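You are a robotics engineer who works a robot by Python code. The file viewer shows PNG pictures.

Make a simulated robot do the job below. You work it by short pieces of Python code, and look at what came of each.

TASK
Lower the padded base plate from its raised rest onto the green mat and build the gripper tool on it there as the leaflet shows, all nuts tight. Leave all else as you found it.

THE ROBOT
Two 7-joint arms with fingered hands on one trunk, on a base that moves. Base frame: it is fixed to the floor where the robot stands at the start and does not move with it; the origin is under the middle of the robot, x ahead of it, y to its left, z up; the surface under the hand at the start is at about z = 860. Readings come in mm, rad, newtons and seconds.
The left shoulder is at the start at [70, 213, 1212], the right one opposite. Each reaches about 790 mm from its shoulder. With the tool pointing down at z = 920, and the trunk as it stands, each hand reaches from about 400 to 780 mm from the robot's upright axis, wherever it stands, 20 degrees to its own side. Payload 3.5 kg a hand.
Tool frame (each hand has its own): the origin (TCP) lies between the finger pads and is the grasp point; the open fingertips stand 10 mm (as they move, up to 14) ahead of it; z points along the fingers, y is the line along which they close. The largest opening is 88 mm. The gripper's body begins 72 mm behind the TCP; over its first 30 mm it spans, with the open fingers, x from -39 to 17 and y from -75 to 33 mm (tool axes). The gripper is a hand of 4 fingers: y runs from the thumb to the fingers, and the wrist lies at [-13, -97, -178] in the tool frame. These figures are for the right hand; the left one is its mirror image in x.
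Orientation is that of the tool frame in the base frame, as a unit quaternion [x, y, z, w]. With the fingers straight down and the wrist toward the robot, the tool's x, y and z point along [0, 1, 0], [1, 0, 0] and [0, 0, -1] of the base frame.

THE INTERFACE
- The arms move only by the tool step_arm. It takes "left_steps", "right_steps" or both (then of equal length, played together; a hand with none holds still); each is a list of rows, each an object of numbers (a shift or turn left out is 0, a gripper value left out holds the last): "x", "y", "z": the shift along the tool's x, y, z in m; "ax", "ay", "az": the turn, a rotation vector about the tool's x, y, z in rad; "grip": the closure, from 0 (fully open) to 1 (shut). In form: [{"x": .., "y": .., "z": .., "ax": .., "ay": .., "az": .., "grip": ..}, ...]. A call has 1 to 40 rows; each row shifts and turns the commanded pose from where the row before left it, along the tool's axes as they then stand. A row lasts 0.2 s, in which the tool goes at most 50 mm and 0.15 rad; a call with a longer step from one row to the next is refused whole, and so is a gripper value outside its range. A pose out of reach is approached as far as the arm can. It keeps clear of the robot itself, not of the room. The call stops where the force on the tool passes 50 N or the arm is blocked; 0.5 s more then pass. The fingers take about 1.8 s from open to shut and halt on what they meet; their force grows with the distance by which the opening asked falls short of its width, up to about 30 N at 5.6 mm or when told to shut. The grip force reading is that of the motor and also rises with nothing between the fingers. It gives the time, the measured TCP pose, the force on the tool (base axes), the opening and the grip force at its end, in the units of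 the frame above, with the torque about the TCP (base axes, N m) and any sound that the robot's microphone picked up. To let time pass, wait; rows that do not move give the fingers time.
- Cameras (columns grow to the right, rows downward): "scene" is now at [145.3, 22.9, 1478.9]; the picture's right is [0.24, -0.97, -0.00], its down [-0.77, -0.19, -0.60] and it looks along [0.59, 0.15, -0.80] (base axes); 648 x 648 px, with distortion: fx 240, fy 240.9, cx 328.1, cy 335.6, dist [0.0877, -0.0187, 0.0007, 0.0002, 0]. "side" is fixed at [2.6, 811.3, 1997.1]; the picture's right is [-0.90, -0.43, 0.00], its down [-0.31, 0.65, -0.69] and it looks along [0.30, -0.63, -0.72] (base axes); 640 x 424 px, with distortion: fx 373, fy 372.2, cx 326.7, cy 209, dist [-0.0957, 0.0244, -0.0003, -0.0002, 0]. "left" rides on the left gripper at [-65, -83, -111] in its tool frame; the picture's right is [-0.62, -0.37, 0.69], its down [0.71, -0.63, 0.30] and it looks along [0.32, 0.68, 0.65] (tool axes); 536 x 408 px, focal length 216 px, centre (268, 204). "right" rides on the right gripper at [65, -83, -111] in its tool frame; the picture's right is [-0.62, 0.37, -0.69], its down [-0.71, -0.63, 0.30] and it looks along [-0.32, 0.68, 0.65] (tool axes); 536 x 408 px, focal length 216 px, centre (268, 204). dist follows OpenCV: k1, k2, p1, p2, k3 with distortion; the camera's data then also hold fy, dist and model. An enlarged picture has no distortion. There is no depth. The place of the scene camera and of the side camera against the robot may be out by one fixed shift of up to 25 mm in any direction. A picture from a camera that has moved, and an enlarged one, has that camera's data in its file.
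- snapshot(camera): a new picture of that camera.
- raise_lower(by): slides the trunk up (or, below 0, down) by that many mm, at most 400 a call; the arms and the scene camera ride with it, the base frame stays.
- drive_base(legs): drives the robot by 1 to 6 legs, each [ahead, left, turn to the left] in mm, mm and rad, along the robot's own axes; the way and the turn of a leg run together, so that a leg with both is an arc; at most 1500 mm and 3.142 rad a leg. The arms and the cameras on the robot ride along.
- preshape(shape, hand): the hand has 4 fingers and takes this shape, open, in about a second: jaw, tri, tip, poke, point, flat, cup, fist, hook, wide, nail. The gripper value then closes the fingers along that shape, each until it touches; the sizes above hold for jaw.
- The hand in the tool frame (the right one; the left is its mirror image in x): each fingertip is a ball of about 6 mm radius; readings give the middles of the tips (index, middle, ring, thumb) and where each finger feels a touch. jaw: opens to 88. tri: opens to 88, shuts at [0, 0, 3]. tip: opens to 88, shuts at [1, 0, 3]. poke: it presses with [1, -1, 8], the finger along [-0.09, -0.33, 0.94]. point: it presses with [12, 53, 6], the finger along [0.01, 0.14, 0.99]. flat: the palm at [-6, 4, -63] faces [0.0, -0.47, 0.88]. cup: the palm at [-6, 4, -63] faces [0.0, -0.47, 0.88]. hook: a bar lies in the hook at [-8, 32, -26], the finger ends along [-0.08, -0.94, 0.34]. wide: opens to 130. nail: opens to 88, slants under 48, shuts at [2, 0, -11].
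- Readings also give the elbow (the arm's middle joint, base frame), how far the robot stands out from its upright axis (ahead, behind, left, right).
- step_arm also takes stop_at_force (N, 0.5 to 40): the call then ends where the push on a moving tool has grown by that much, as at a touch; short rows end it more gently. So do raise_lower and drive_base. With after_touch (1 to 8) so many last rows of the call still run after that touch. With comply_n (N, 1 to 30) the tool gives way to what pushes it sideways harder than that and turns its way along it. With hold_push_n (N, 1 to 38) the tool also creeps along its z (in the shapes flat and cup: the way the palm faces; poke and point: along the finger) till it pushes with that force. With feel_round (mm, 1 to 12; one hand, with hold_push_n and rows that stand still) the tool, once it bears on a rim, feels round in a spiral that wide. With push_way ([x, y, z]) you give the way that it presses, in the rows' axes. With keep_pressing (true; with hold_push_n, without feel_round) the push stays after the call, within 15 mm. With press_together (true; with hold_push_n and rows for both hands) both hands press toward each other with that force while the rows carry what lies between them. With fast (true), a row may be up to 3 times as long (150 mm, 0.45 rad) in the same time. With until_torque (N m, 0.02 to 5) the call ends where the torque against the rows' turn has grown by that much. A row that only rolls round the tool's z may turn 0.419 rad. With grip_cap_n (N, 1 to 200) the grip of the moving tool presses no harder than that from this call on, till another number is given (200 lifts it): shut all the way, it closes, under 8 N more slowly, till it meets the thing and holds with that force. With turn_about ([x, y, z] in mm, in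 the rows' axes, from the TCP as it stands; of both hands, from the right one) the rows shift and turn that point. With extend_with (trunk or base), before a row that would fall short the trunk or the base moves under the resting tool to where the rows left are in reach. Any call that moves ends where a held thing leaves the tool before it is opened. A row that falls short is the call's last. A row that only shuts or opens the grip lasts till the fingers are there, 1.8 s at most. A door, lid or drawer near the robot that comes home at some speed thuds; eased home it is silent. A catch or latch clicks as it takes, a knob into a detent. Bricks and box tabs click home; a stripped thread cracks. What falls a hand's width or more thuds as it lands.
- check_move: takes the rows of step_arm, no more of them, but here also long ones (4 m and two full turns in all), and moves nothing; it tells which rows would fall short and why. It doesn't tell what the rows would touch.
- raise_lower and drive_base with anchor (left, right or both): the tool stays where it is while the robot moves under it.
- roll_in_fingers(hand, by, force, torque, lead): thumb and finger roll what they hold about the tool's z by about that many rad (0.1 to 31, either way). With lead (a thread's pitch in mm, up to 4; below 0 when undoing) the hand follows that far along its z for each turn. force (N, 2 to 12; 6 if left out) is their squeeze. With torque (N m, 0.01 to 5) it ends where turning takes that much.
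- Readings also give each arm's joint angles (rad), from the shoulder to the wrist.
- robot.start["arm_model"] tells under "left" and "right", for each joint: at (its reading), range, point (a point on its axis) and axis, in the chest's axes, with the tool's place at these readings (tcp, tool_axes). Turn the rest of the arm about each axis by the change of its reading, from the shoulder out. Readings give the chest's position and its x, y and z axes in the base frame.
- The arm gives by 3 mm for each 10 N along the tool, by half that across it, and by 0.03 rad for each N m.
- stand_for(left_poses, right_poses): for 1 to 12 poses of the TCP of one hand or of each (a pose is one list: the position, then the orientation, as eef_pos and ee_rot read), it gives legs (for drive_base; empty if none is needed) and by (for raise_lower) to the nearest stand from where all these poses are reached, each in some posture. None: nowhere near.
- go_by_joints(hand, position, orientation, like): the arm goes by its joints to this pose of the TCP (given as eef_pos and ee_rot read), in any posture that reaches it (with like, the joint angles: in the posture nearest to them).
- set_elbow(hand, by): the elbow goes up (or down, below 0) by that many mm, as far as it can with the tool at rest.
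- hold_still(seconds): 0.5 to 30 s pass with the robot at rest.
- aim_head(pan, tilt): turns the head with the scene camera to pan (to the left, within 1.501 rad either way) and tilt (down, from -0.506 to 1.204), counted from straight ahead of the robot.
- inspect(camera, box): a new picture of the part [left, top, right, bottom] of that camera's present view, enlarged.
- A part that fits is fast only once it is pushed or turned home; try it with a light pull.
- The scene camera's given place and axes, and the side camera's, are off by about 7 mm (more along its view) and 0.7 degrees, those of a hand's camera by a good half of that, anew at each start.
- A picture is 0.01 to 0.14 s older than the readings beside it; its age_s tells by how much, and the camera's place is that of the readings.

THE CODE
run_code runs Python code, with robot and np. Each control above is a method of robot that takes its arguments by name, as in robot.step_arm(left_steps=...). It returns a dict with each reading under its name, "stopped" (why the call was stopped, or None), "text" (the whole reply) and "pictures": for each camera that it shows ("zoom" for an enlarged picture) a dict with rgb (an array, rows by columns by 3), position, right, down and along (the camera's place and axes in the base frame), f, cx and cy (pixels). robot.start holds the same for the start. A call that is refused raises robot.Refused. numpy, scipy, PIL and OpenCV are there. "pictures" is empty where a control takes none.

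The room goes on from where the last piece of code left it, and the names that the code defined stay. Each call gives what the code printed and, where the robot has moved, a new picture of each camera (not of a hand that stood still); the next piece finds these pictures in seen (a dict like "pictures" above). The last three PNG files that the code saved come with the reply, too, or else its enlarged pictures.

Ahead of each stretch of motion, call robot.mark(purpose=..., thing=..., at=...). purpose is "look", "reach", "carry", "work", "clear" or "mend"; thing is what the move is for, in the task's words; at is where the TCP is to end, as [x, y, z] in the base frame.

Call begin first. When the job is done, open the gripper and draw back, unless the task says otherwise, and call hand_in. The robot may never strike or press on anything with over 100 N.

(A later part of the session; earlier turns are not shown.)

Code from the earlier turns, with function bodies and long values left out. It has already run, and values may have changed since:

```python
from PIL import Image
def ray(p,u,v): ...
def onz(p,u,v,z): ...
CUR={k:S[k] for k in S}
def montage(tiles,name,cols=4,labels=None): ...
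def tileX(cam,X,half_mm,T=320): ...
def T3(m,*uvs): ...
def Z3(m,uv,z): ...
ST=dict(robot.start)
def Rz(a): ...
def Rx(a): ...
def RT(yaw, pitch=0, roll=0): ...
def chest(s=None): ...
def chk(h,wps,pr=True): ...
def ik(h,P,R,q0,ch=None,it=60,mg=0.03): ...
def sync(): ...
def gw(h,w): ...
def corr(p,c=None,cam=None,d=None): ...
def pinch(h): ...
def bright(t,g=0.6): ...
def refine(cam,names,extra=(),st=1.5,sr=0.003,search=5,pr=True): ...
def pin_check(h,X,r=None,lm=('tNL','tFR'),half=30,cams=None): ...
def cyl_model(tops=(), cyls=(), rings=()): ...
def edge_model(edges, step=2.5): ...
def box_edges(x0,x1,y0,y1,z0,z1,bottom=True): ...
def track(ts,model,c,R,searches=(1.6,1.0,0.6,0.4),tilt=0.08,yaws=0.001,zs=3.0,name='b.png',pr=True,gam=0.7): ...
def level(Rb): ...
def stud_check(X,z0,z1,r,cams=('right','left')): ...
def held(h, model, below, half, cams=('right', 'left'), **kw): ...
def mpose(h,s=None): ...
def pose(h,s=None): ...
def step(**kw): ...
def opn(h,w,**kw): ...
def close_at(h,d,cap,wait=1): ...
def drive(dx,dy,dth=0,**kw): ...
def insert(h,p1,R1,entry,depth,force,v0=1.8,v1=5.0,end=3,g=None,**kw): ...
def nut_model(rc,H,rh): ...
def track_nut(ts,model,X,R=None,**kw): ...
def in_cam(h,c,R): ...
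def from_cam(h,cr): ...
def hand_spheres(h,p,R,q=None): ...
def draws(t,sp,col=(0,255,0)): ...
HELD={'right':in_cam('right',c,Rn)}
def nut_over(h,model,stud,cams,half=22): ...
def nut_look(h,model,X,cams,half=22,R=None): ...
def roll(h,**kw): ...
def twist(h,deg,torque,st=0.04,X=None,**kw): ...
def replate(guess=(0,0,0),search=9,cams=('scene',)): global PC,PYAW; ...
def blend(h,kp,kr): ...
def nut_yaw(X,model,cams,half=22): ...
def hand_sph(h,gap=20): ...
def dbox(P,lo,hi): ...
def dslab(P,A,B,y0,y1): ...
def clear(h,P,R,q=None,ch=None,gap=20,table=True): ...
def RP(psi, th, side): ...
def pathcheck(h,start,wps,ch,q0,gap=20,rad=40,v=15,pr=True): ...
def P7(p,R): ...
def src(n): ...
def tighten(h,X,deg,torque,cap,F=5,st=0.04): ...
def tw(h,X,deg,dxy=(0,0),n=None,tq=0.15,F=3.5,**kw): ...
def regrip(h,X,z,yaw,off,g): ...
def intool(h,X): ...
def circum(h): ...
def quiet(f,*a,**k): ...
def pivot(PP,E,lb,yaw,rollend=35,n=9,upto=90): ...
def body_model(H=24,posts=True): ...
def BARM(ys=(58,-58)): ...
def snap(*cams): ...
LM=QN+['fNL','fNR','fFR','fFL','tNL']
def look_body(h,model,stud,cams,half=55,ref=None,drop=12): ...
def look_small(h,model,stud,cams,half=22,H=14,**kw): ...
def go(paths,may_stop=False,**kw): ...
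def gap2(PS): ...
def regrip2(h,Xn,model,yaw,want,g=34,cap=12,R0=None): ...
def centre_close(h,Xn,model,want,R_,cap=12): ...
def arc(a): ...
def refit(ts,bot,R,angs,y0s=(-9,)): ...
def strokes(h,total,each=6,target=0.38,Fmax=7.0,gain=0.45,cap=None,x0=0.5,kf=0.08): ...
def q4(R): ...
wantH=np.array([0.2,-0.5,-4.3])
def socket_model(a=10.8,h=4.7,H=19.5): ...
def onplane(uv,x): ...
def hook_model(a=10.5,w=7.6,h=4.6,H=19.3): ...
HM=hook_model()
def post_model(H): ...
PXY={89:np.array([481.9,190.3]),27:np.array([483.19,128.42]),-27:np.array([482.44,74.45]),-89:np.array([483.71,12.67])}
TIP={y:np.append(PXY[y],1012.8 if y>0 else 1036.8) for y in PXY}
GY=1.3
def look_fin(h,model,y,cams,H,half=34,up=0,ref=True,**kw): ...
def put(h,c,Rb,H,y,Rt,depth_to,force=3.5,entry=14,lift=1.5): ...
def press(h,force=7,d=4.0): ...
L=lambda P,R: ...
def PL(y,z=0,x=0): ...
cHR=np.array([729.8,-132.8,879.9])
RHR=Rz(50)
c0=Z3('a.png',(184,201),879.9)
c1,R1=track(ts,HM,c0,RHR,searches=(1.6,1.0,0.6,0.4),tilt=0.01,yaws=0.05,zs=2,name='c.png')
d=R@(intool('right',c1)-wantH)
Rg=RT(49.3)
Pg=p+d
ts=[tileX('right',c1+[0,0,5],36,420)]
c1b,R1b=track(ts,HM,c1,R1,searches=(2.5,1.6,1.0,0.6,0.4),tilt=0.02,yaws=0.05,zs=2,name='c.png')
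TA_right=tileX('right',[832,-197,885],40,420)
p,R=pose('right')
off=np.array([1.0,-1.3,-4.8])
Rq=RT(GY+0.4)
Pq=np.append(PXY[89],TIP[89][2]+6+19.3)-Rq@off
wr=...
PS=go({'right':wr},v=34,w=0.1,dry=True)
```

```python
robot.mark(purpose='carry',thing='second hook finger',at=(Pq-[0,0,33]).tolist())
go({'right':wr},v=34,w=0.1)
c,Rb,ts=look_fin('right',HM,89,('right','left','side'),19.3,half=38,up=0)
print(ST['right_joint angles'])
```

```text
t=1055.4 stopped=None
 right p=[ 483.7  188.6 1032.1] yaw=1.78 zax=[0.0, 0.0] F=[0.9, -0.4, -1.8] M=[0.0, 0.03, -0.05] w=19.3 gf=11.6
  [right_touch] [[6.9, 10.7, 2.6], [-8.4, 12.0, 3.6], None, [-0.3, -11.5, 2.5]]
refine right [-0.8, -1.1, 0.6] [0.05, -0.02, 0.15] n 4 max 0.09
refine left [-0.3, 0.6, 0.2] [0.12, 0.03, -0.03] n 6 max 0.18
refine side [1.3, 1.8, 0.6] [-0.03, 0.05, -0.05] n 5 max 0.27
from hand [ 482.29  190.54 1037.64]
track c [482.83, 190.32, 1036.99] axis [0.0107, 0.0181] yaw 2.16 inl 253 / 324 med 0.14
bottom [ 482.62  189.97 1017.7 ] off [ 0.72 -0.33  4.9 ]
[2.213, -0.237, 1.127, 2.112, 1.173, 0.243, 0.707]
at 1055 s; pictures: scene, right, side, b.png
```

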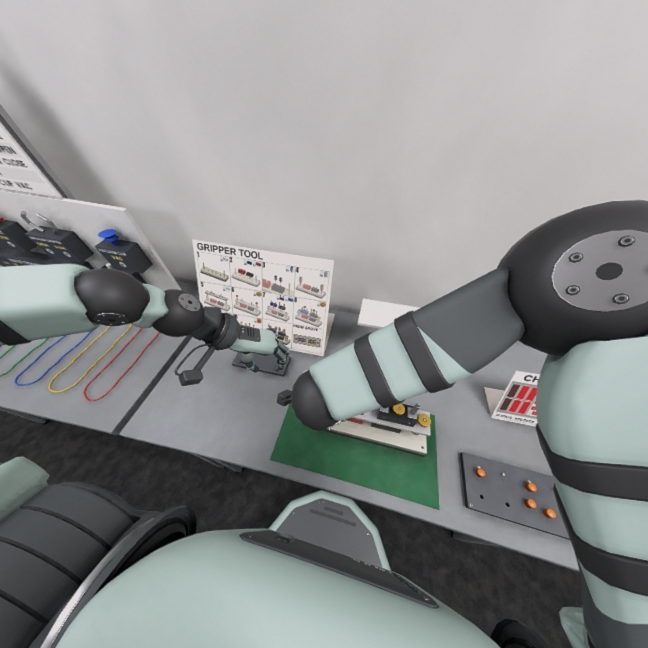

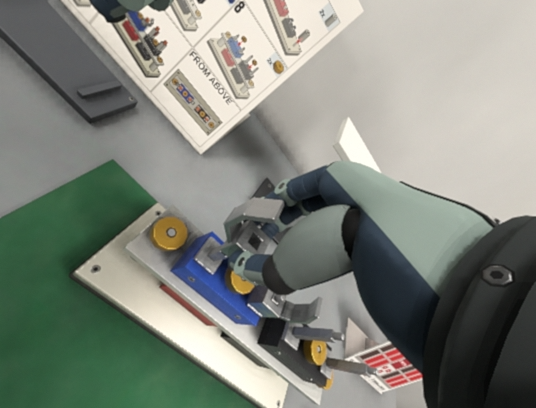

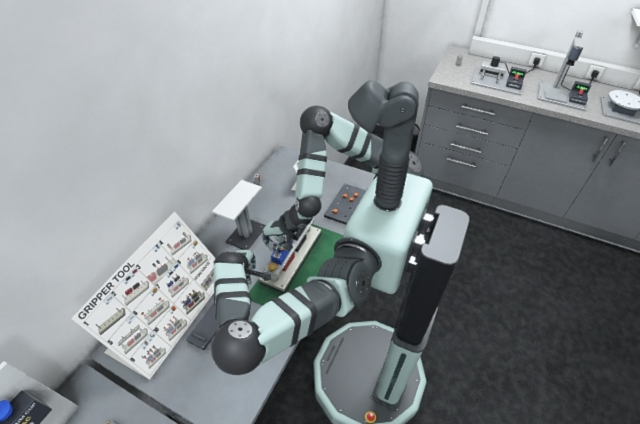

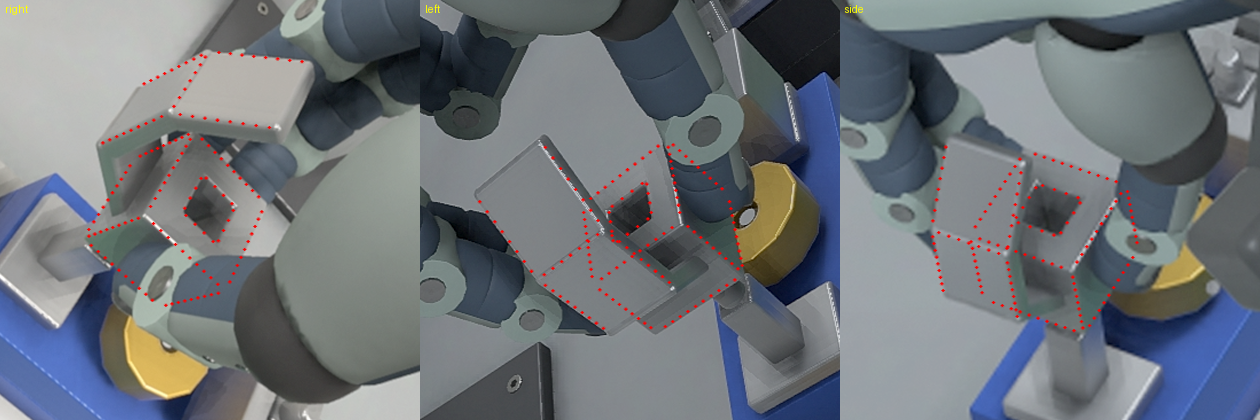

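```python
r=put('right',c,Rb,19.3,89,Rz(GY),985.3)
c,Rb,ts=look_fin('right',HM,89,('right','left','side'),19.3,half=38,up=0)
```

```text
shift [-0.9   0.05 -0.01]
t=1059.4 stopped=stopped in row 17 (right hand): the force on the tool changed by as much as was asked; the commanded pose now lies on the row's line, as far along as the tool got
 right p=[ 481.3  188.4 1002.8] yaw=0.80 zax=[0.0126, 0.0156] F=[-1.1, 0.7, -0.7] M=[0.0, -0.04, -0.03] w=13.2 gf=12.3
  [right_touch] [[8.7, 9.6, 2.6], [-7.0, 10.6, 6.7], None, [-0.5, -11.5, 2.7]]
went down 29.9 of 34.9
heard None
refine right [0.7, -0.3, 0.6] [0.04, 0.03, 0.08] n 3 max 0.07
refine left [-0.3, 0.7, 0.1] [0.12, 0.03, -0.03] n 6 max 0.18
refine side [1.2, 1.5, 0.6] [-0.02, 0.05, -0.05] n 5 max 0.29
from hand [ 481.61  190.41 1006.88]
track c [481.57, 190.4, 1005.63] axis [0.0415, 0.0016] yaw 2.45 inl 236 / 312 med 0.17
bottom [480.77 190.37 986.35] off [ -1.13   0.07 -26.45]
at 1059 s; pictures: scene, right, side, b.png
```

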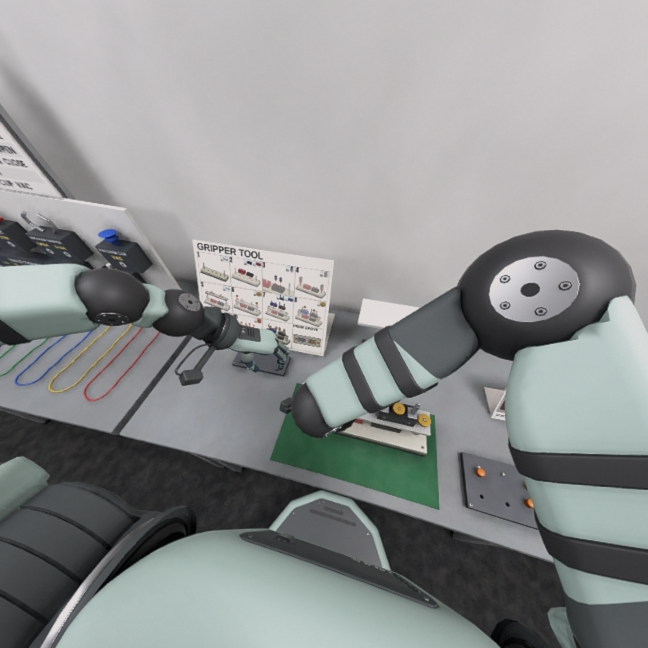

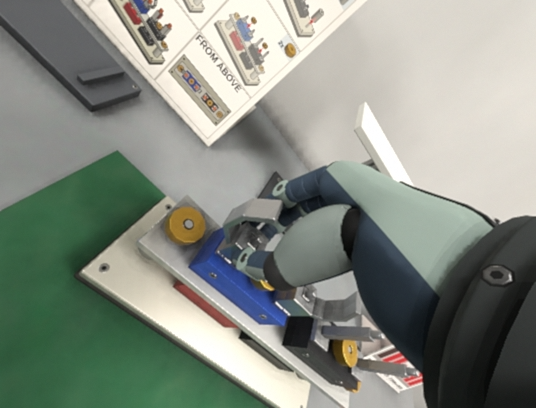

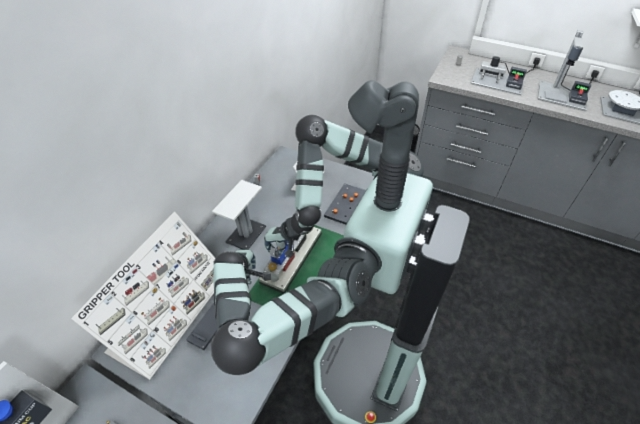

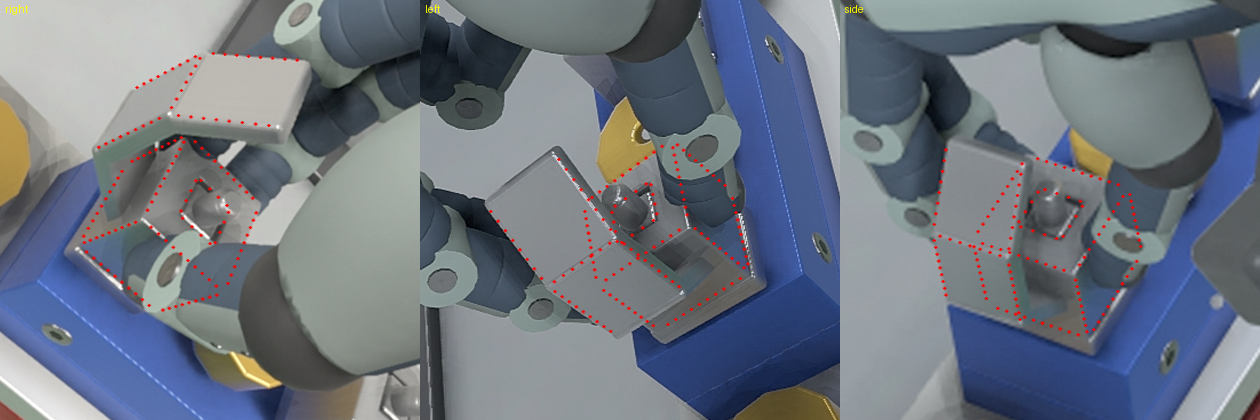

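```python
robot.mark(purpose='clear',thing='second hook finger',at=(pose('right')[0]+[0,0,75]).tolist())
opn('right',38); print(ST['right_ft_force'],ST['right_grip_width'])
snap('scene','side','left','right')
XA=np.array([832,-197,885.])
ts=[tileX(c_,XA,40,420) for c_ in ('scene','side','left')]+[TA_right]
montage([bright(t,0.75) for t in ts],'a.png',cols=4)
ch0=chest()
qL=np.array(ST['left_joint angles']); qR=np.array([1.49,0.51,0.64,0.78,-0.05,-0.62,-1.43])
for bx,by,dz in [(195,-135,0),(195,-135,-50),(170,-135,-80),(210,-120,0),(200,-160,0),(150,-135,-150)]:
    ch=(ch0[0]+[bx-101.6,by-140.5,dz],ch0[1])
    qa,e1,a1=ik('left',np.array([832,-197,900.]),RT(-60),qL,ch,it=300); qb,e2,a2=ik('right',np.array([722,-441,900.]),RT(90),qR,ch,it=300)
    print(bx,by,dz,'A %.1f %.1f'%(e1,a1),qa.round(2),clear('left',np.array([832,-197,900.]),RT(-60),qa,ch,gap=25),'B %.1f %.1f'%(e2,a2),qb.round(2),clear('right',np.array([722,-441,900.]),RT(90),qb,ch,gap=25))
```

```text
[0.4, -0.1, 0.2] 38.2
195 -135 0 A 0.1 0.0 [ 1.33 -0.28  0.57  0.2   0.1  -0.71 -1.13] {'wall': (12, 22)} B 0.1 0.0 [ 1.68  0.63  0.35  1.01 -0.25 -0.99 -1.9 ] {'chipfoot': (44, 10)}
195 -135 -50 A 0.0 0.0 [ 1.57 -0.15  0.75  0.6   0.24 -0.56 -1.22] {'wall': (12, 22)} B 0.1 0.0 [ 1.86  0.65  0.3   1.14 -0.19 -1.   -1.91] {'chipfoot': (44, 10)}
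170 -135 -80 A 1.5 0.4 [ 1.47 -0.28  0.48  0.2  -0.   -0.83 -0.93] {'resttop': (25, 25), 'wall': (12, 22)} B 0.0 0.0 [ 1.85  0.62  0.35  1.01 -0.18 -1.11 -1.86] {'chipfoot': (44, 10)}
210 -120 0 A 0.1 0.0 [ 1.44 -0.21  0.74  0.51  0.22 -0.51 -1.24] {'wall': (12, 22)} B 0.0 0.0 [ 1.72  0.67  0.31  1.07 -0.25 -0.97 -1.94] {'chipfoot': (44, 10)}
200 -160 0 A 0.0 0.0 [ 1.47 -0.11  0.74  0.58  0.19 -0.52 -1.28] {'wall': (12, 22)} B 0.1 0.0 [ 1.72  0.61  0.34  1.12 -0.22 -0.91 -1.9 ] {'chipfoot': (44, 10)}
150 -135 -150 A 13.7 1.2 [ 1.56 -0.29  0.49  0.11  0.   -0.99 -0.88] {'resttop': (17, 25), 'wall': (12, 22), 'tool': (4, 28)} B 0.0 0.0 [ 1.95  0.59  0.38  0.94 -0.13 -1.26 -1.8 ] {'chipfoot': (44, 10)}
at 1061 s; pictures: scene, right, side, a.png
```

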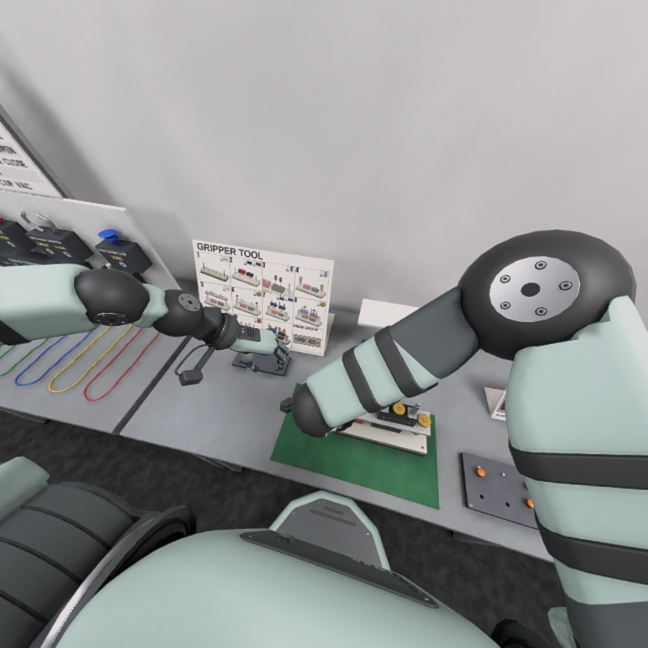

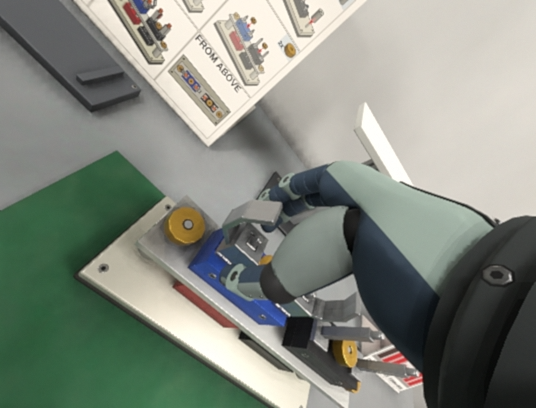

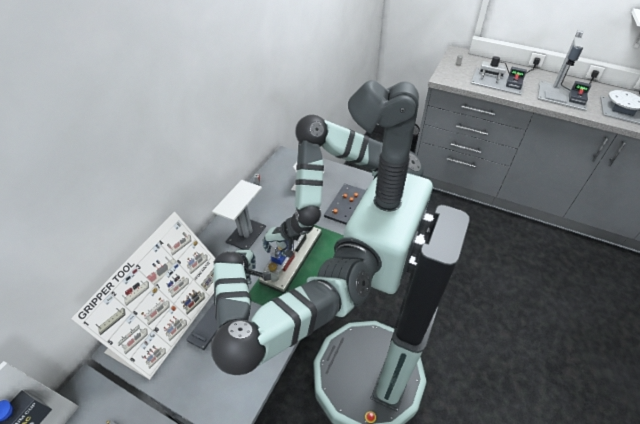

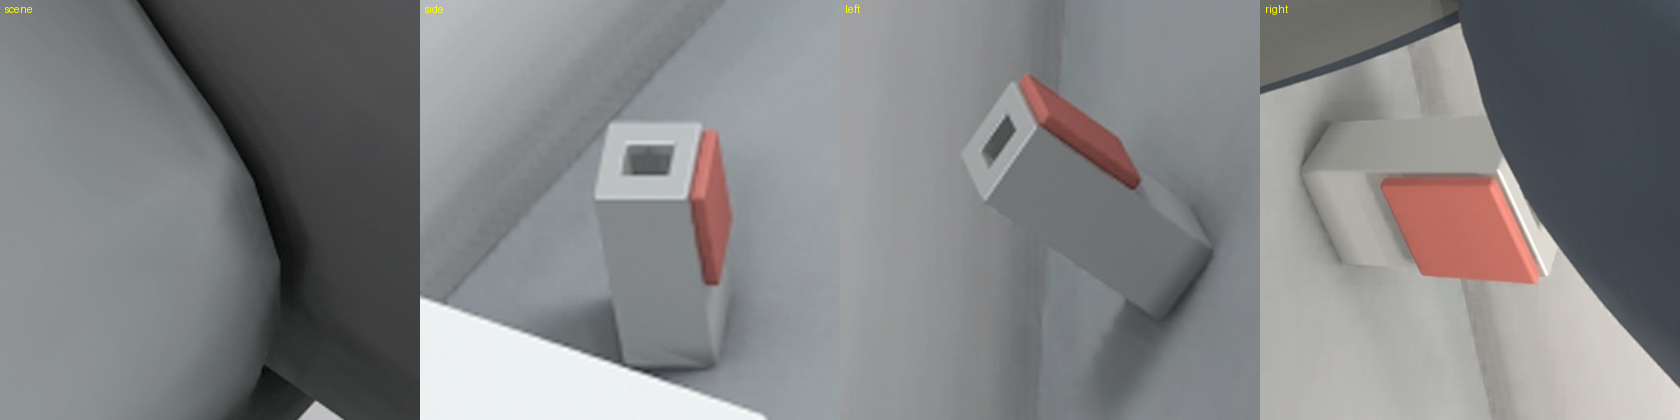

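```python
m='a.png'
zt=860.6+43.2
P4=[Z3(m,uv,zt) for uv in [(609,122),(702,123),(687,199),(595,198)]]
print(np.round(P4,1)); cA=np.mean(P4,0); e=P4[1]+P4[2]-P4[0]-P4[3]; hd=np.degrees(np.arctan2(e[1],e[0])); print(cA,hd,[np.linalg.norm(P4[k]-P4[k-1]).round(1) for k in range(4)])
def pad_model(a=10.6,h=4.7,H=43.2,t=3.6,pw=9.8,z0=-1.2,z1=-25.2):
    E=box_edges(-a,a,-a,a,-H,0)
    E+=[((sx*h,-h,0),(sx*h,h,0),[(0,0,1)]) for sx in (-1,1)]+[((-h,sy*h,0),(h,sy*h,0),[(0,0,1)]) for sy in (-1,1)]
    y=a+t
    E+=[((sx*pw,y,z0),(sx*pw,y,z1),[(0,1,0),(sx,0,0)]) for sx in (-1,1)]+[((-pw,y,z0),(pw,y,z0),[(0,1,0),(0,0,1)]),((-pw,y,z1),(pw,y,z1),[(0,1,0)])]
    return edge_model(E,step=2.5)
PADM=pad_model()
cA,RA=track(ts[1:3],PADM,cA,Rz(hd-90),searches=(2.5,1.6,1.0,0.6,0.4),tilt=0.01,yaws=0.05,zs=2)
c3,R3=track(ts[3:],PADM,cA+[-2,1,0],RA,searches=(3,2.5,1.6,1.0,0.6,0.4),tilt=0.01,yaws=0.05,zs=2,name='c.png')
```

```text
[[ 835.4 -199.8  903.8]
 [ 819.1 -207.2  903.8]
 [ 809.9 -187.4  903.8]
 [ 825.8 -180.2  903.8]]
[ 822.55 -193.65  903.8 ] -155.76396244455606 [np.float64(21.9), np.float64(17.8), np.float64(21.8), np.float64(17.5)]
track c [821.81, -192.91, 904.58] axis [-0.0053, -0.011] yaw 108.04 inl 133 / 159 med 0.12
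track c [823.21, -192.3, 904.22] axis [-0.009, -0.0057] yaw 109.40 inl 75 / 88 med 0.12
at 1061 s; pictures: b.png, c.png
```

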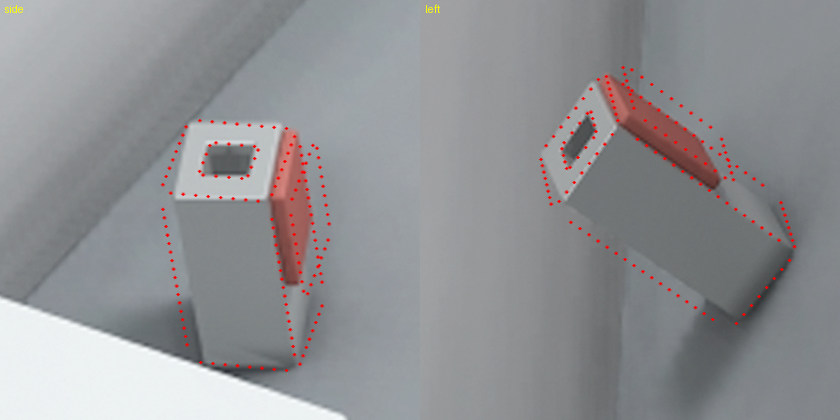

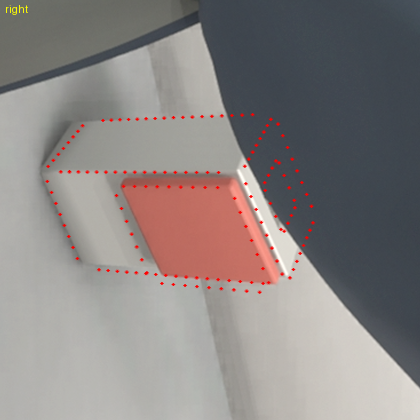

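```python
def pad_model(a=10.8,b=8.8,h=4.6,H=43.2,t=3.0,pw=10.0,z0=-1.0,z1=-24.0):
    E=box_edges(-a,a,-b,b,-H,0)
    E+=[((sx*h,-h,0),(sx*h,h,0),[(0,0,1)]) for sx in (-1,1)]+[((-h,sy*h,0),(h,sy*h,0),[(0,0,1)]) for sy in (-1,1)]
    y=b+t
    E+=[((sx*pw,y,z0),(sx*pw,y,z1),[(0,1,0),(sx,0,0)]) for sx in (-1,1)]+[((-pw,y,z0),(pw,y,z0),[(0,1,0),(0,0,1)]),((-pw,y,z1),(pw,y,z1),[(0,1,0)])]
    return edge_model(E,step=2.5)
PADM=pad_model()
cA,RA=track(ts[1:3],PADM,np.array([822.5,-193.6,903.8]),Rz(hd-90),searches=(1.6,1.0,0.6,0.4),tilt=0.01,yaws=0.05,zs=2)
c3,R3=track(ts[3:],PADM,cA+[-2,1,0],RA,searches=(3,2.5,1.6,1.0,0.6,0.4),tilt=0.01,yaws=0.05,zs=2,name='c.png')
```

```text
track c [821.78, -192.64, 904.67] axis [-0.0138, 0.0086] yaw 115.23 inl 246 / 263 med 0.07
track c [823.57, -191.87, 902.72] axis [0.0015, -0.005] yaw 115.80 inl 91 / 106 med 0.10
at 1061 s; pictures: b.png, c.png
```

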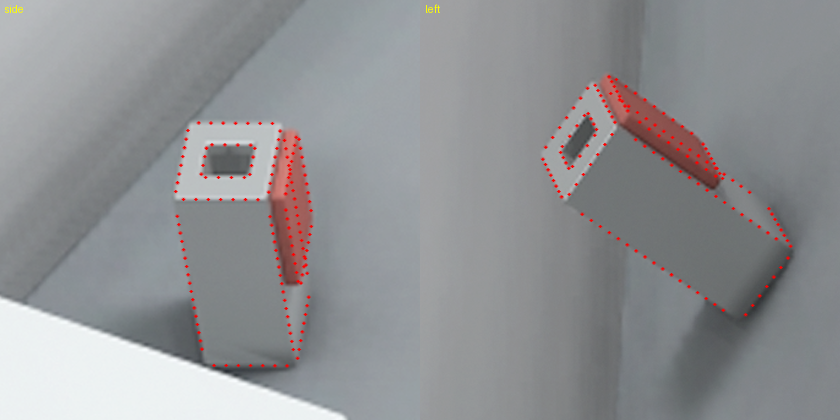

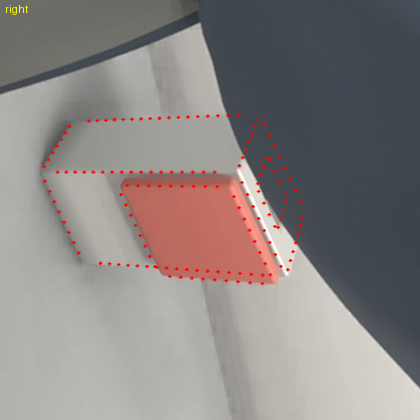

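```python
cA=np.array([822.4,-193.0,903.8]); RA=Rz(115.3)
q=dict(corr(CUR['scene'])); q['position']=q['position']+np.array([-100.1,-100.3,0])
for uv in [(858,996),(864,1010),(1020,995),(960,985),(895,982),(886,975),(905,980)]:
    print(uv,[onz(q,uv[0]/2,uv[1]/2,z).round() for z in (0,40)])
print('edge',onz(q,1176/2,1032/2,860.6).round(),onz(q,500/2,857/2,860.6).round())
im=Image.open('scene.png') if False else None
p,R=pose('right')
PR0=np.array([600,-146,1078.])
wr=[(p+[0,0,75],R,None,18),(np.array([520,0,1085.]),RT(35),None,60),(PR0,RT(88),gw('right',60))]
pathcheck('right',(p,R),wr,chest(),ST['right_joint angles'],gap=25)
chk('right',wr)
Image.open('scene.png').crop((780,900,1100,1060)).resize((1280,640),Image.LANCZOS).point(lambda v:int(255*(v/255)**0.55)).save('c.png')
```

```text
(858, 996) [array([ 381., -427.,    0.]), array([ 375., -414.,   40.])]
(864, 1010) [array([ 356., -440.,    0.]), array([ 350., -427.,   40.])]
(1020, 995) [array([ 491., -818.,    0.]), array([ 482., -795.,   40.])]
(960, 985) [array([ 473., -678.,    0.]), array([ 465., -659.,   40.])]
(895, 982) [array([ 436., -520.,    0.]), array([ 429., -505.,   40.])]
(886, 975) [array([ 446., -498.,    0.]), array([ 438., -484.,   40.])]
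(905, 980) [array([ 447., -545.,    0.]), array([ 440., -529.,   40.])]
edge [ 307. -476.  861.] [293. 301. 861.]
right ikerr 0.1 [2.18, 0.86, 0.7, 1.43, 0.72, -0.95, -2.29] {'tool': (11, 10, [481.0, 188.0, 1005.0])}
right every row is in reach
right fingertips at the last pose, as now bent (base frame): [[593.0, -120.0, 1075.0], [609.0, -120.0, 1075.0], [621.0, -152.0, 1125.0], [599.0, -171.0, 1076.0]]
at 1061 s; pictures: scene, side, c.png
```

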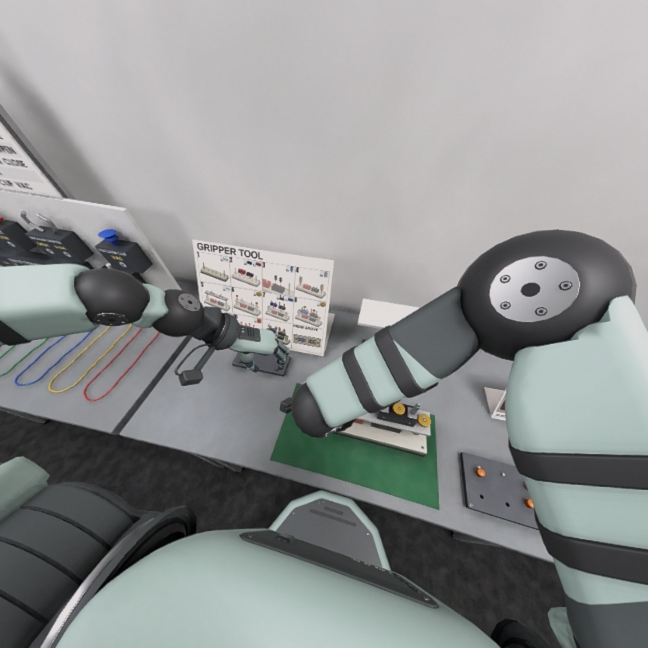

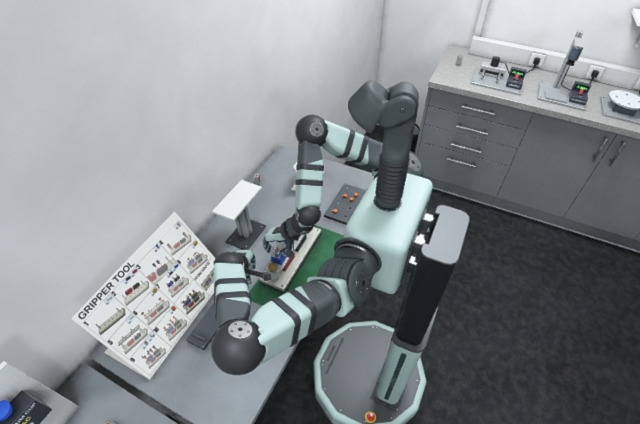

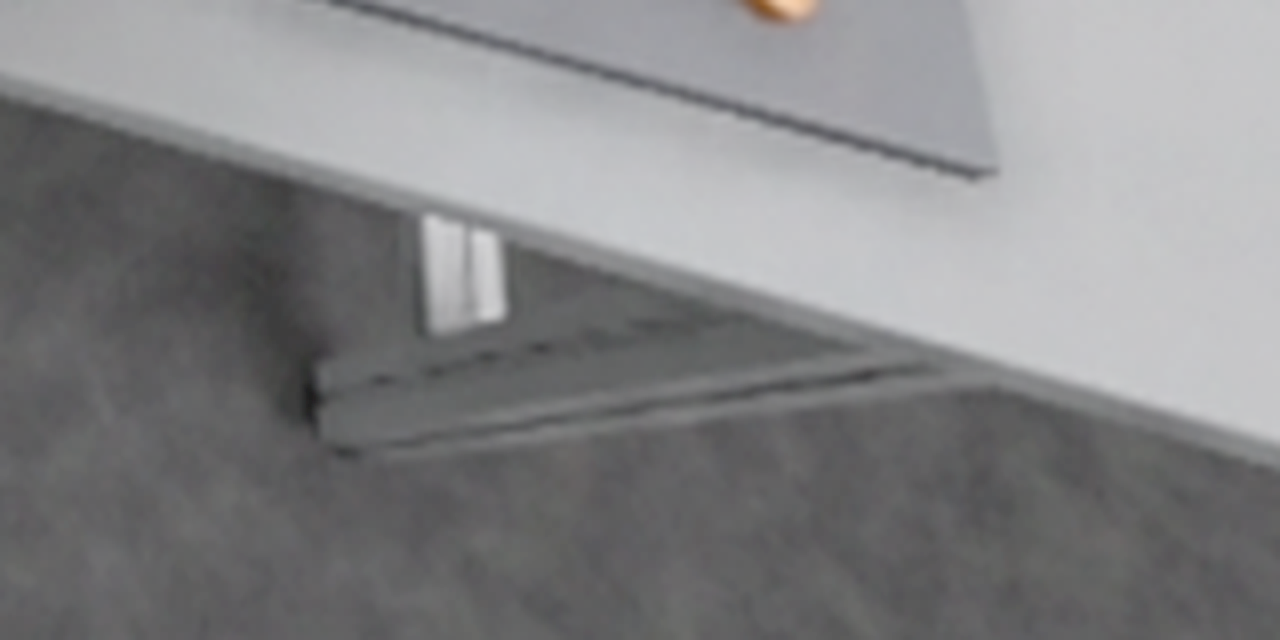

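```python
q=corr(CUR['side'])
for uv in [(385,291),(398,285),(360,235),(375,185)]:
    d=ray(q,*uv); d=d[1] if isinstance(d,tuple) else d
    print(uv,[(q['position']+d*(yy-q['position'][1])/d[1]).round() for yy in (240,290)])
robot.mark(purpose='clear',thing='second hook finger',at=PR0.tolist())
go({'right':wr},v=32,w=0.11)
snap('scene','side','left'); refine('scene',LM); refine('side',LM,st=3); refine('left',LM)
for y,Rt in ((89,Rz(GY)),(27,Rz(GY+180))):
    c=np.append(PXY[y],1004.6); ts=[tileX(c_,c+[0,0,3],38,420) for c_ in ('scene','left','side')]
    track(ts,HM,c,Rt,searches=(1.6,1.0,0.6,0.4),tilt=0.03,yaws=0.05,zs=2,name='b.png' if y==89 else 'c.png')
```

```text
(385, 291) [array([  98.,  240., 1101.]), array([  90.,  290., 1182.])]
(398, 285) [array([  68.,  240., 1152.]), array([  63.,  290., 1228.])]
(360, 235) [array([ 185.,  240., 1297.]), array([ 169.,  290., 1360.])]
(375, 185) [array([ 163.,  240., 1469.]), array([ 149.,  290., 1516.])]
t=1066.1 stopped=None
 right p=[ 600.5 -144.5 1077.3] yaw=87.71 zax=[0.0, 0.0] F=[-0.7, -0.1, -0.4] M=[-0.02, 0.01, 0.02] w=58.4 gf=0.1
refine scene [-0.0, -0.4, -0.3] [0.02, -0.02, 0.02] n 7 max 0.16
refine side [1.3, 1.8, 0.4] [-0.03, 0.04, -0.06] n 5 max 0.28
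refine left [0.4, 0.5, 0.2] [0.13, 0.03, 0.01] n 6 max 0.17
track c [481.55, 190.23, 1004.83] axis [0.018, -0.0055] yaw 2.64 inl 268 / 333 med 0.14
track c [482.86, 128.65, 1004.66] axis [0.0083, -0.004] yaw -179.02 inl 278 / 318 med 0.12
at 1066 s; pictures: scene, right, side, b.png, c.png
```

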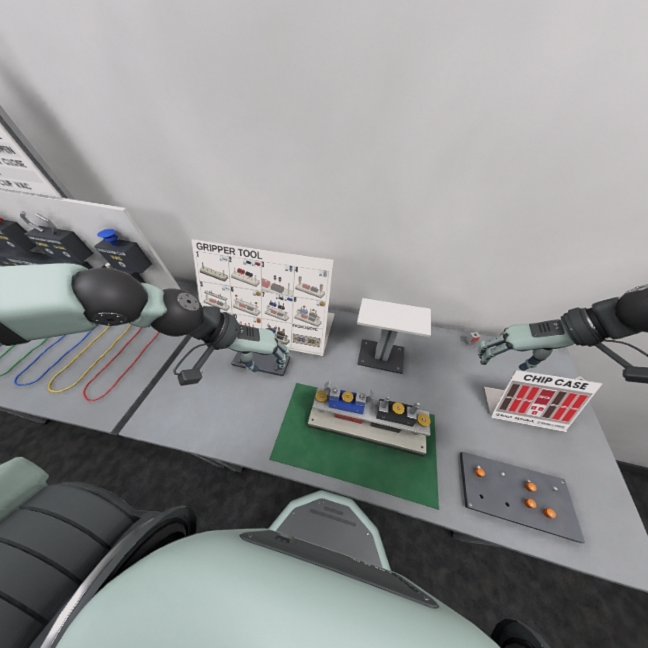

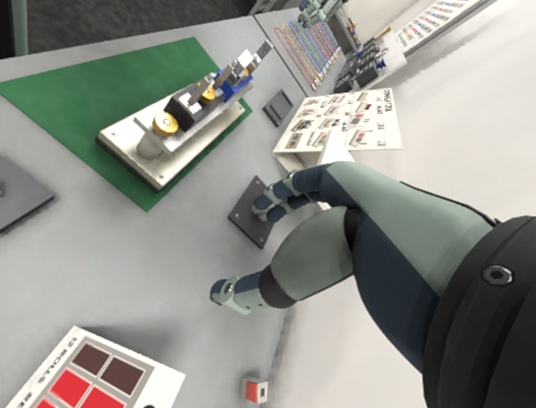

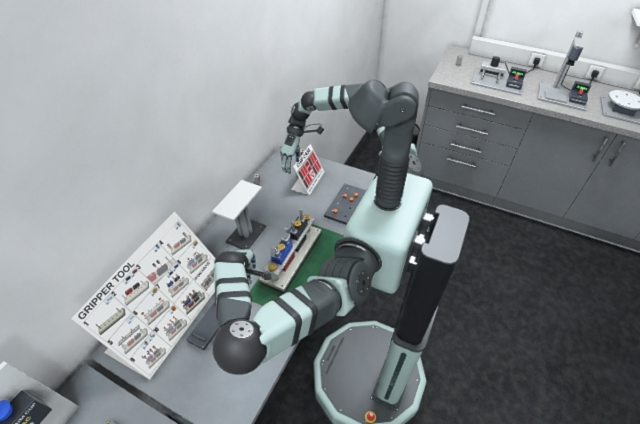

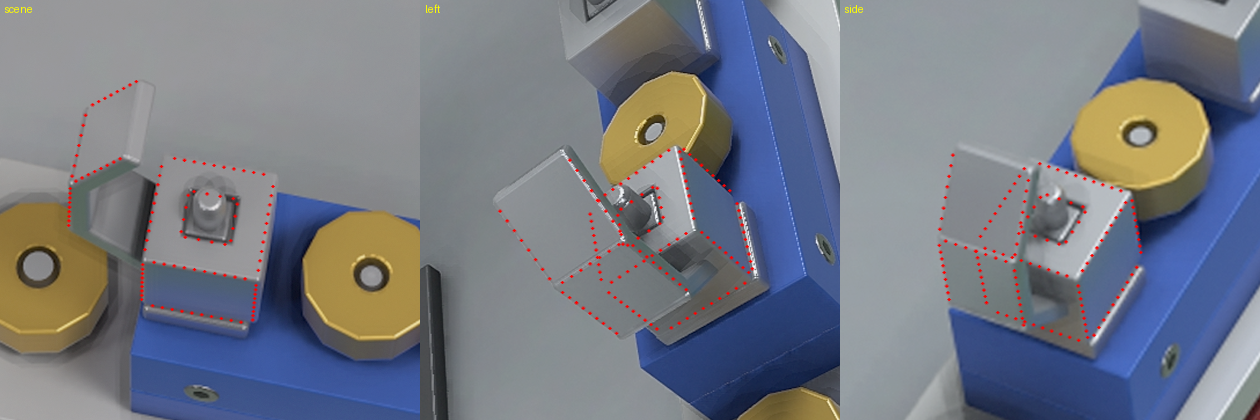

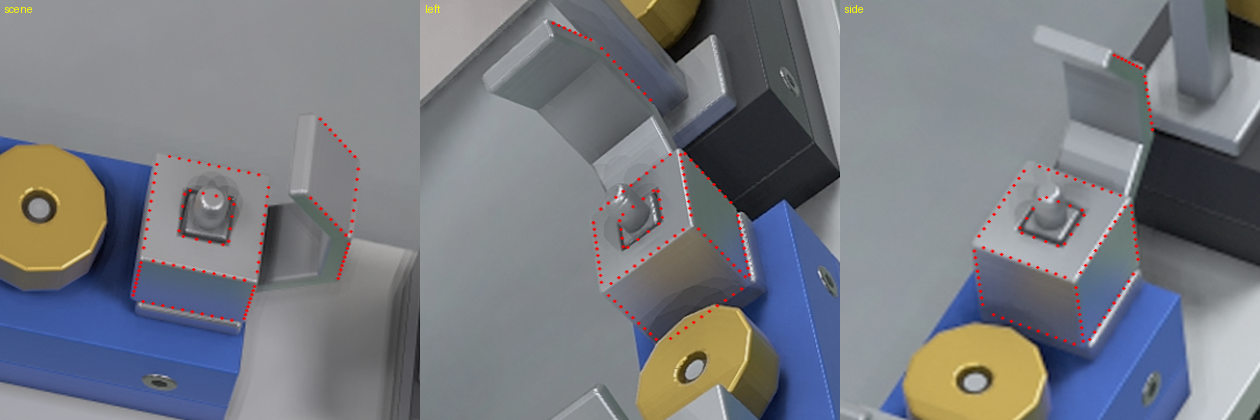

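```python
robot.mark(purpose='reach',thing='padded fingers',at=[722,-441,899])
drive(95,-288)
sync()
for c_ in ('scene','left'): refine(c_,LM)
refine('side',LM,st=3)
XB=np.array([722,-441,885.])
tb=[tileX(c_,XB,45,420) for c_ in ('scene','right','side')]
montage([bright(t,0.75) for t in tb],'a.png',cols=3)
```

```text
t=1068.3 stopped=None
 left p=[ 566.9   52.3 1078.8] yaw=-61.98 zax=[-0.0039, -0.001] F=[0.6, -0.1, -1.1] M=[-0.01, -0.04, 0.01] w=37.5 gf=0.1
 right p=[ 691.6 -429.7 1078.6] yaw=87.71 zax=[0.002, -0.002] F=[0.0, 0.6, -0.5] M=[-0.03, 0.01, 0.01] w=58.4 gf=0.1
base [194.9, -147.2, -0.007] trunk [-827.0, 13.0]
refine scene [0.0, -0.6, 0.7] [-0.0, 0.01, 0.0] n 7 max 0.22
refine left [-0.4, 0.7, 0.2] [0.01, 0.1, -0.08] n 6 max 0.16
refine side [0.8, 1.3, 0.9] [-0.01, 0.04, -0.03] n 5 max 0.07
at 1068 s; pictures: scene, right, left, side, a.png
```

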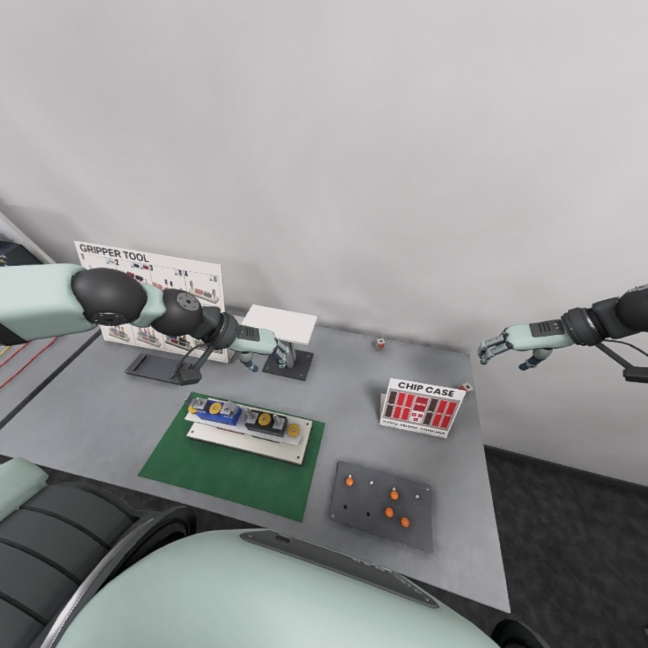

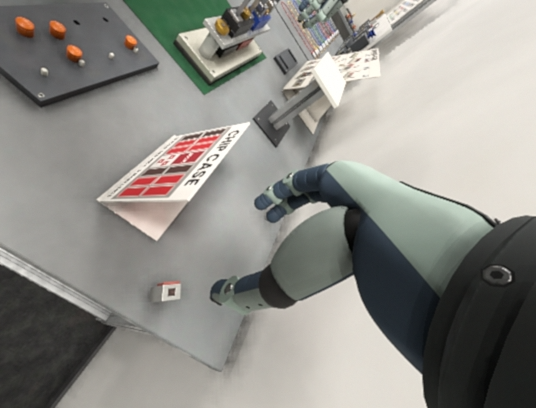

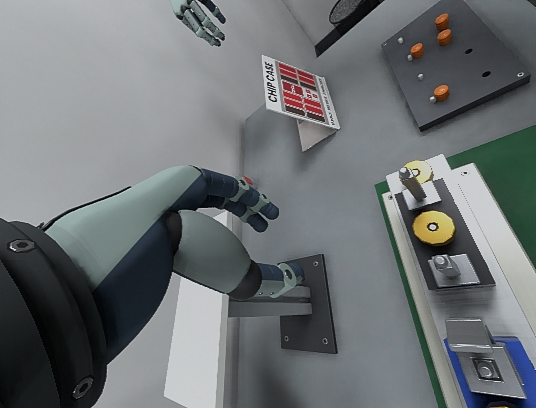

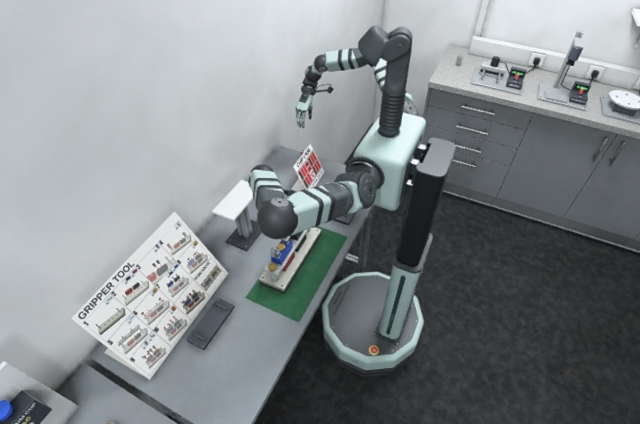

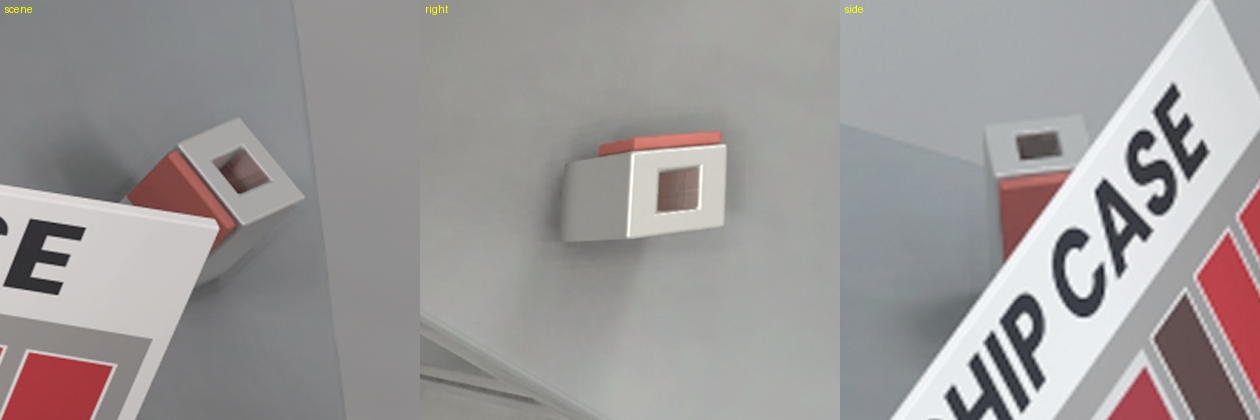

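```python
P4=[Z3('a.png',uv,903.8) for uv in [(177,146),(239,118),(304,197),(241,227)]]
cB=np.mean(P4,0); e=P4[0]+P4[3]-P4[1]-P4[2]; hdB=np.degrees(np.arctan2(e[1],e[0])); print(cB,hdB,[np.linalg.norm(P4[k]-P4[k-1]).round(1) for k in range(4)])
P4r=[Z3('a.png',uv,903.8) for uv in [(632,153),(726,143),(723,226),(627,238)]]; print(np.mean(P4r,0))
cB,RB_=track(tb[:2],PADM,cB,Rz(hdB-90),searches=(2.5,1.6,1.0,0.6,0.4),tilt=0.01,yaws=0.05,zs=2)
ta=[tileX('scene',cA-[0,0,20],40,420)]
track(ta,PADM,cA,RA,searches=(2.5,1.6,1.0,0.6,0.4),tilt=0.005,yaws=0.05,zs=0.2,name='c.png');
print(ST['right_joint angles'],ST['left_joint angles'])
```

```text
[ 722.36 -439.52  903.8 ] 126.62080264528308 [np.float64(21.3), np.float64(17.9), np.float64(21.1), np.float64(18.2)]
[ 722.79 -436.32  903.8 ]
track c [722.84, -439.85, 903.39] axis [-0.0178, 0.0202] yaw 36.07 inl 133 / 140 med 0.05
track c [823.03, -193.8, 903.8] axis [-0.005, 0.0008] yaw 115.28 inl 128 / 135 med 0.07
[2.206, 0.864, 0.681, 1.463, 0.689, -0.939, -2.251] [2.672, 1.147, 0.468, 2.363, 0.611, -0.222, -1.475]
at 1068 s; pictures: b.png, c.png
```

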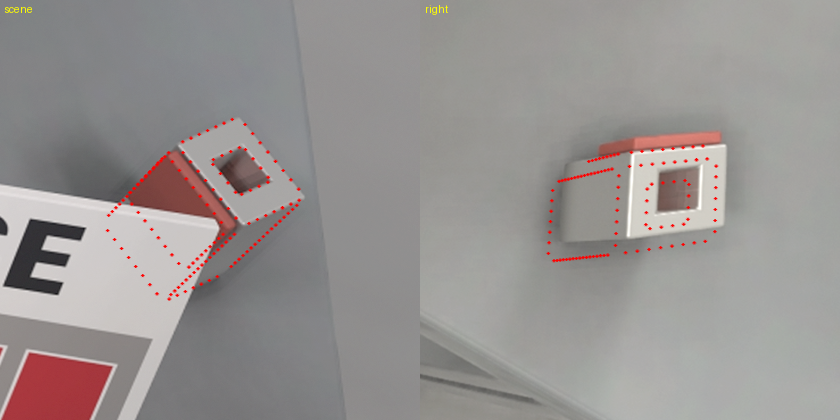

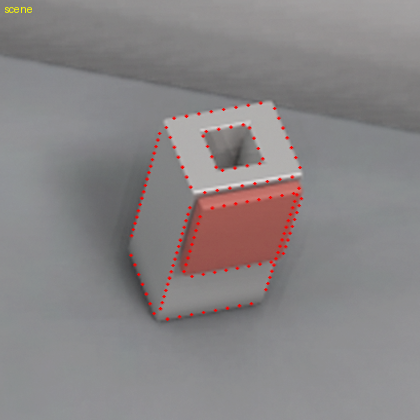

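```python
cB=np.array([722.6,-439.2,903.8]); RB_=Rz(36.3); cA=np.array([822.8,-193.5,903.8])
tc=[tileX(c_,X,25,320) for X in ([643,-395,1004],[582,-395,861],[700,-395,861]) for c_ in ('scene','right')]
montage([bright(t,0.85) for t in tc],'a.png',cols=6)
```

```text
at 1068 s; pictures: a.png
```

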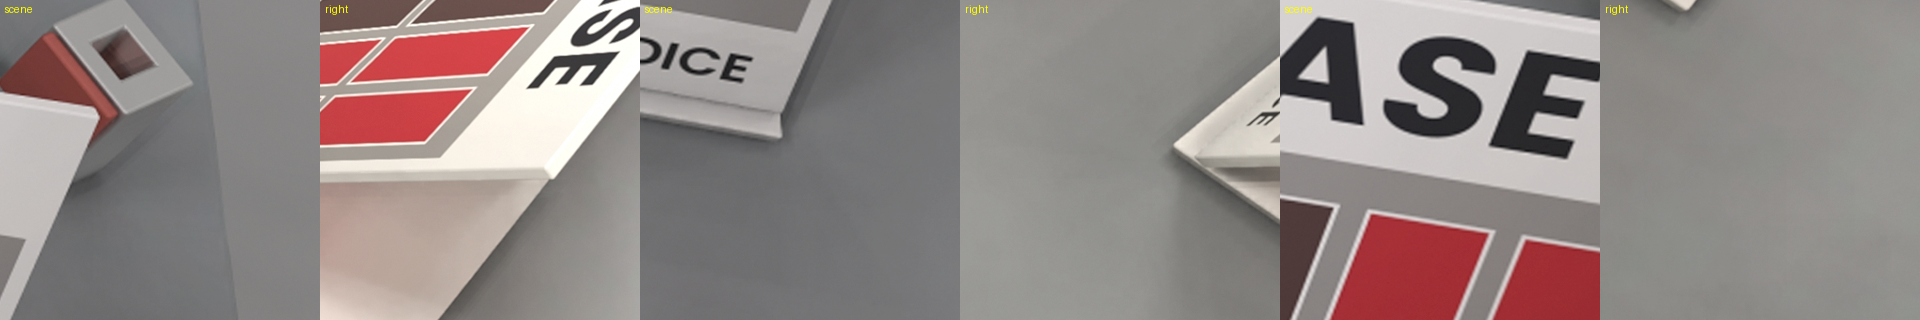

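```python
print(T3('a.png',(98,113),(550,172)), Z3('a.png',(780,136),862), Z3('a.png',(1173,150),862), Z3('a.png',(1686,8),862))
wantP={'right':np.array([-0.7,-0.5,-5.5]),'left':np.array([0.7,-0.5,-5.5])}
RgB=RT(36.3); PgB=cB-RgB@wantP['right']; RgA=RT(-64.7); PgA=cA-RgA@wantP['left']
wr=[(np.array([724,-452,1000.]),RT(48),gw('right',44),40),(PgB+[0,0,24],RgB,gw('right',42))]
wl=[(np.array([625,-85,1088.]),RT(-63),None,60),(np.array([790,-185,1050.]),RgA,gw('left',42),70),(PgA+[0,0,24],RgA,gw('left',42))]
pathcheck('right',pose('right'),wr+[(PgB,RgB)],chest(),ST['right_joint angles'],gap=26)
pathcheck('left',pose('left'),wl+[(PgA,RgA)],chest(),ST['left_joint angles'],gap=26)
chk('right',wr+[(PgB,RgB)]); chk('left',wl+[(PgA,RgA)])
PS=go({'right':wr,'left':wl},v=30,w=0.1,dry=True); print(gap2(PS))
```

```text
(array([ 652.02, -386.68, 1001.28]), [0.8, 0.8]) [ 584.89 -391.45  862.  ] [ 585.91 -388.54  862.  ] [ 674.56 -383.09  862.  ]
right ikerr 0.1 [1.67, 0.99, 0.84, 1.56, 0.28, -0.09, -1.58] {'chip': (33, 6, [723.0, -438.0, 898.0]), 'table': (44, 11, [723.0, -438.0, 898.0])}
left ikerr 0.1 [1.43, -0.16, 0.7, 0.47, 0.15, -0.62, -1.3] {'wall': (22, 22, [822.0, -194.0, 908.0]), 'table': (44, 11, [822.0, -194.0, 898.0])}
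right every row is in reach
right fingertips at the last pose, as now bent (base frame): [[748.0, -412.0, 895.0], [758.0, -424.0, 895.0], [732.0, -460.0, 944.0], [696.0, -461.0, 895.0]]
left every row is in reach
left fingertips at the last pose, as now bent (base frame): [[827.0, -221.0, 893.0], [840.0, -215.0, 894.0], [840.0, -181.0, 944.0], [812.0, -172.0, 895.0]]
19 every row is in reach
left fingertips at the last pose, as now bent (base frame): [[827.0, -221.0, 917.0], [840.0, -215.0, 918.0], [840.0, -181.0, 968.0], [812.0, -172.0, 918.0]]
right fingertips at the last pose, as now bent (base frame): [[748.0, -413.0, 919.0], [758.0, -424.0, 919.0], [732.0, -461.0, 968.0], [696.0, -461.0, 919.0]]
191.90070839738755
at 1068 s; pictures: scene, side
```

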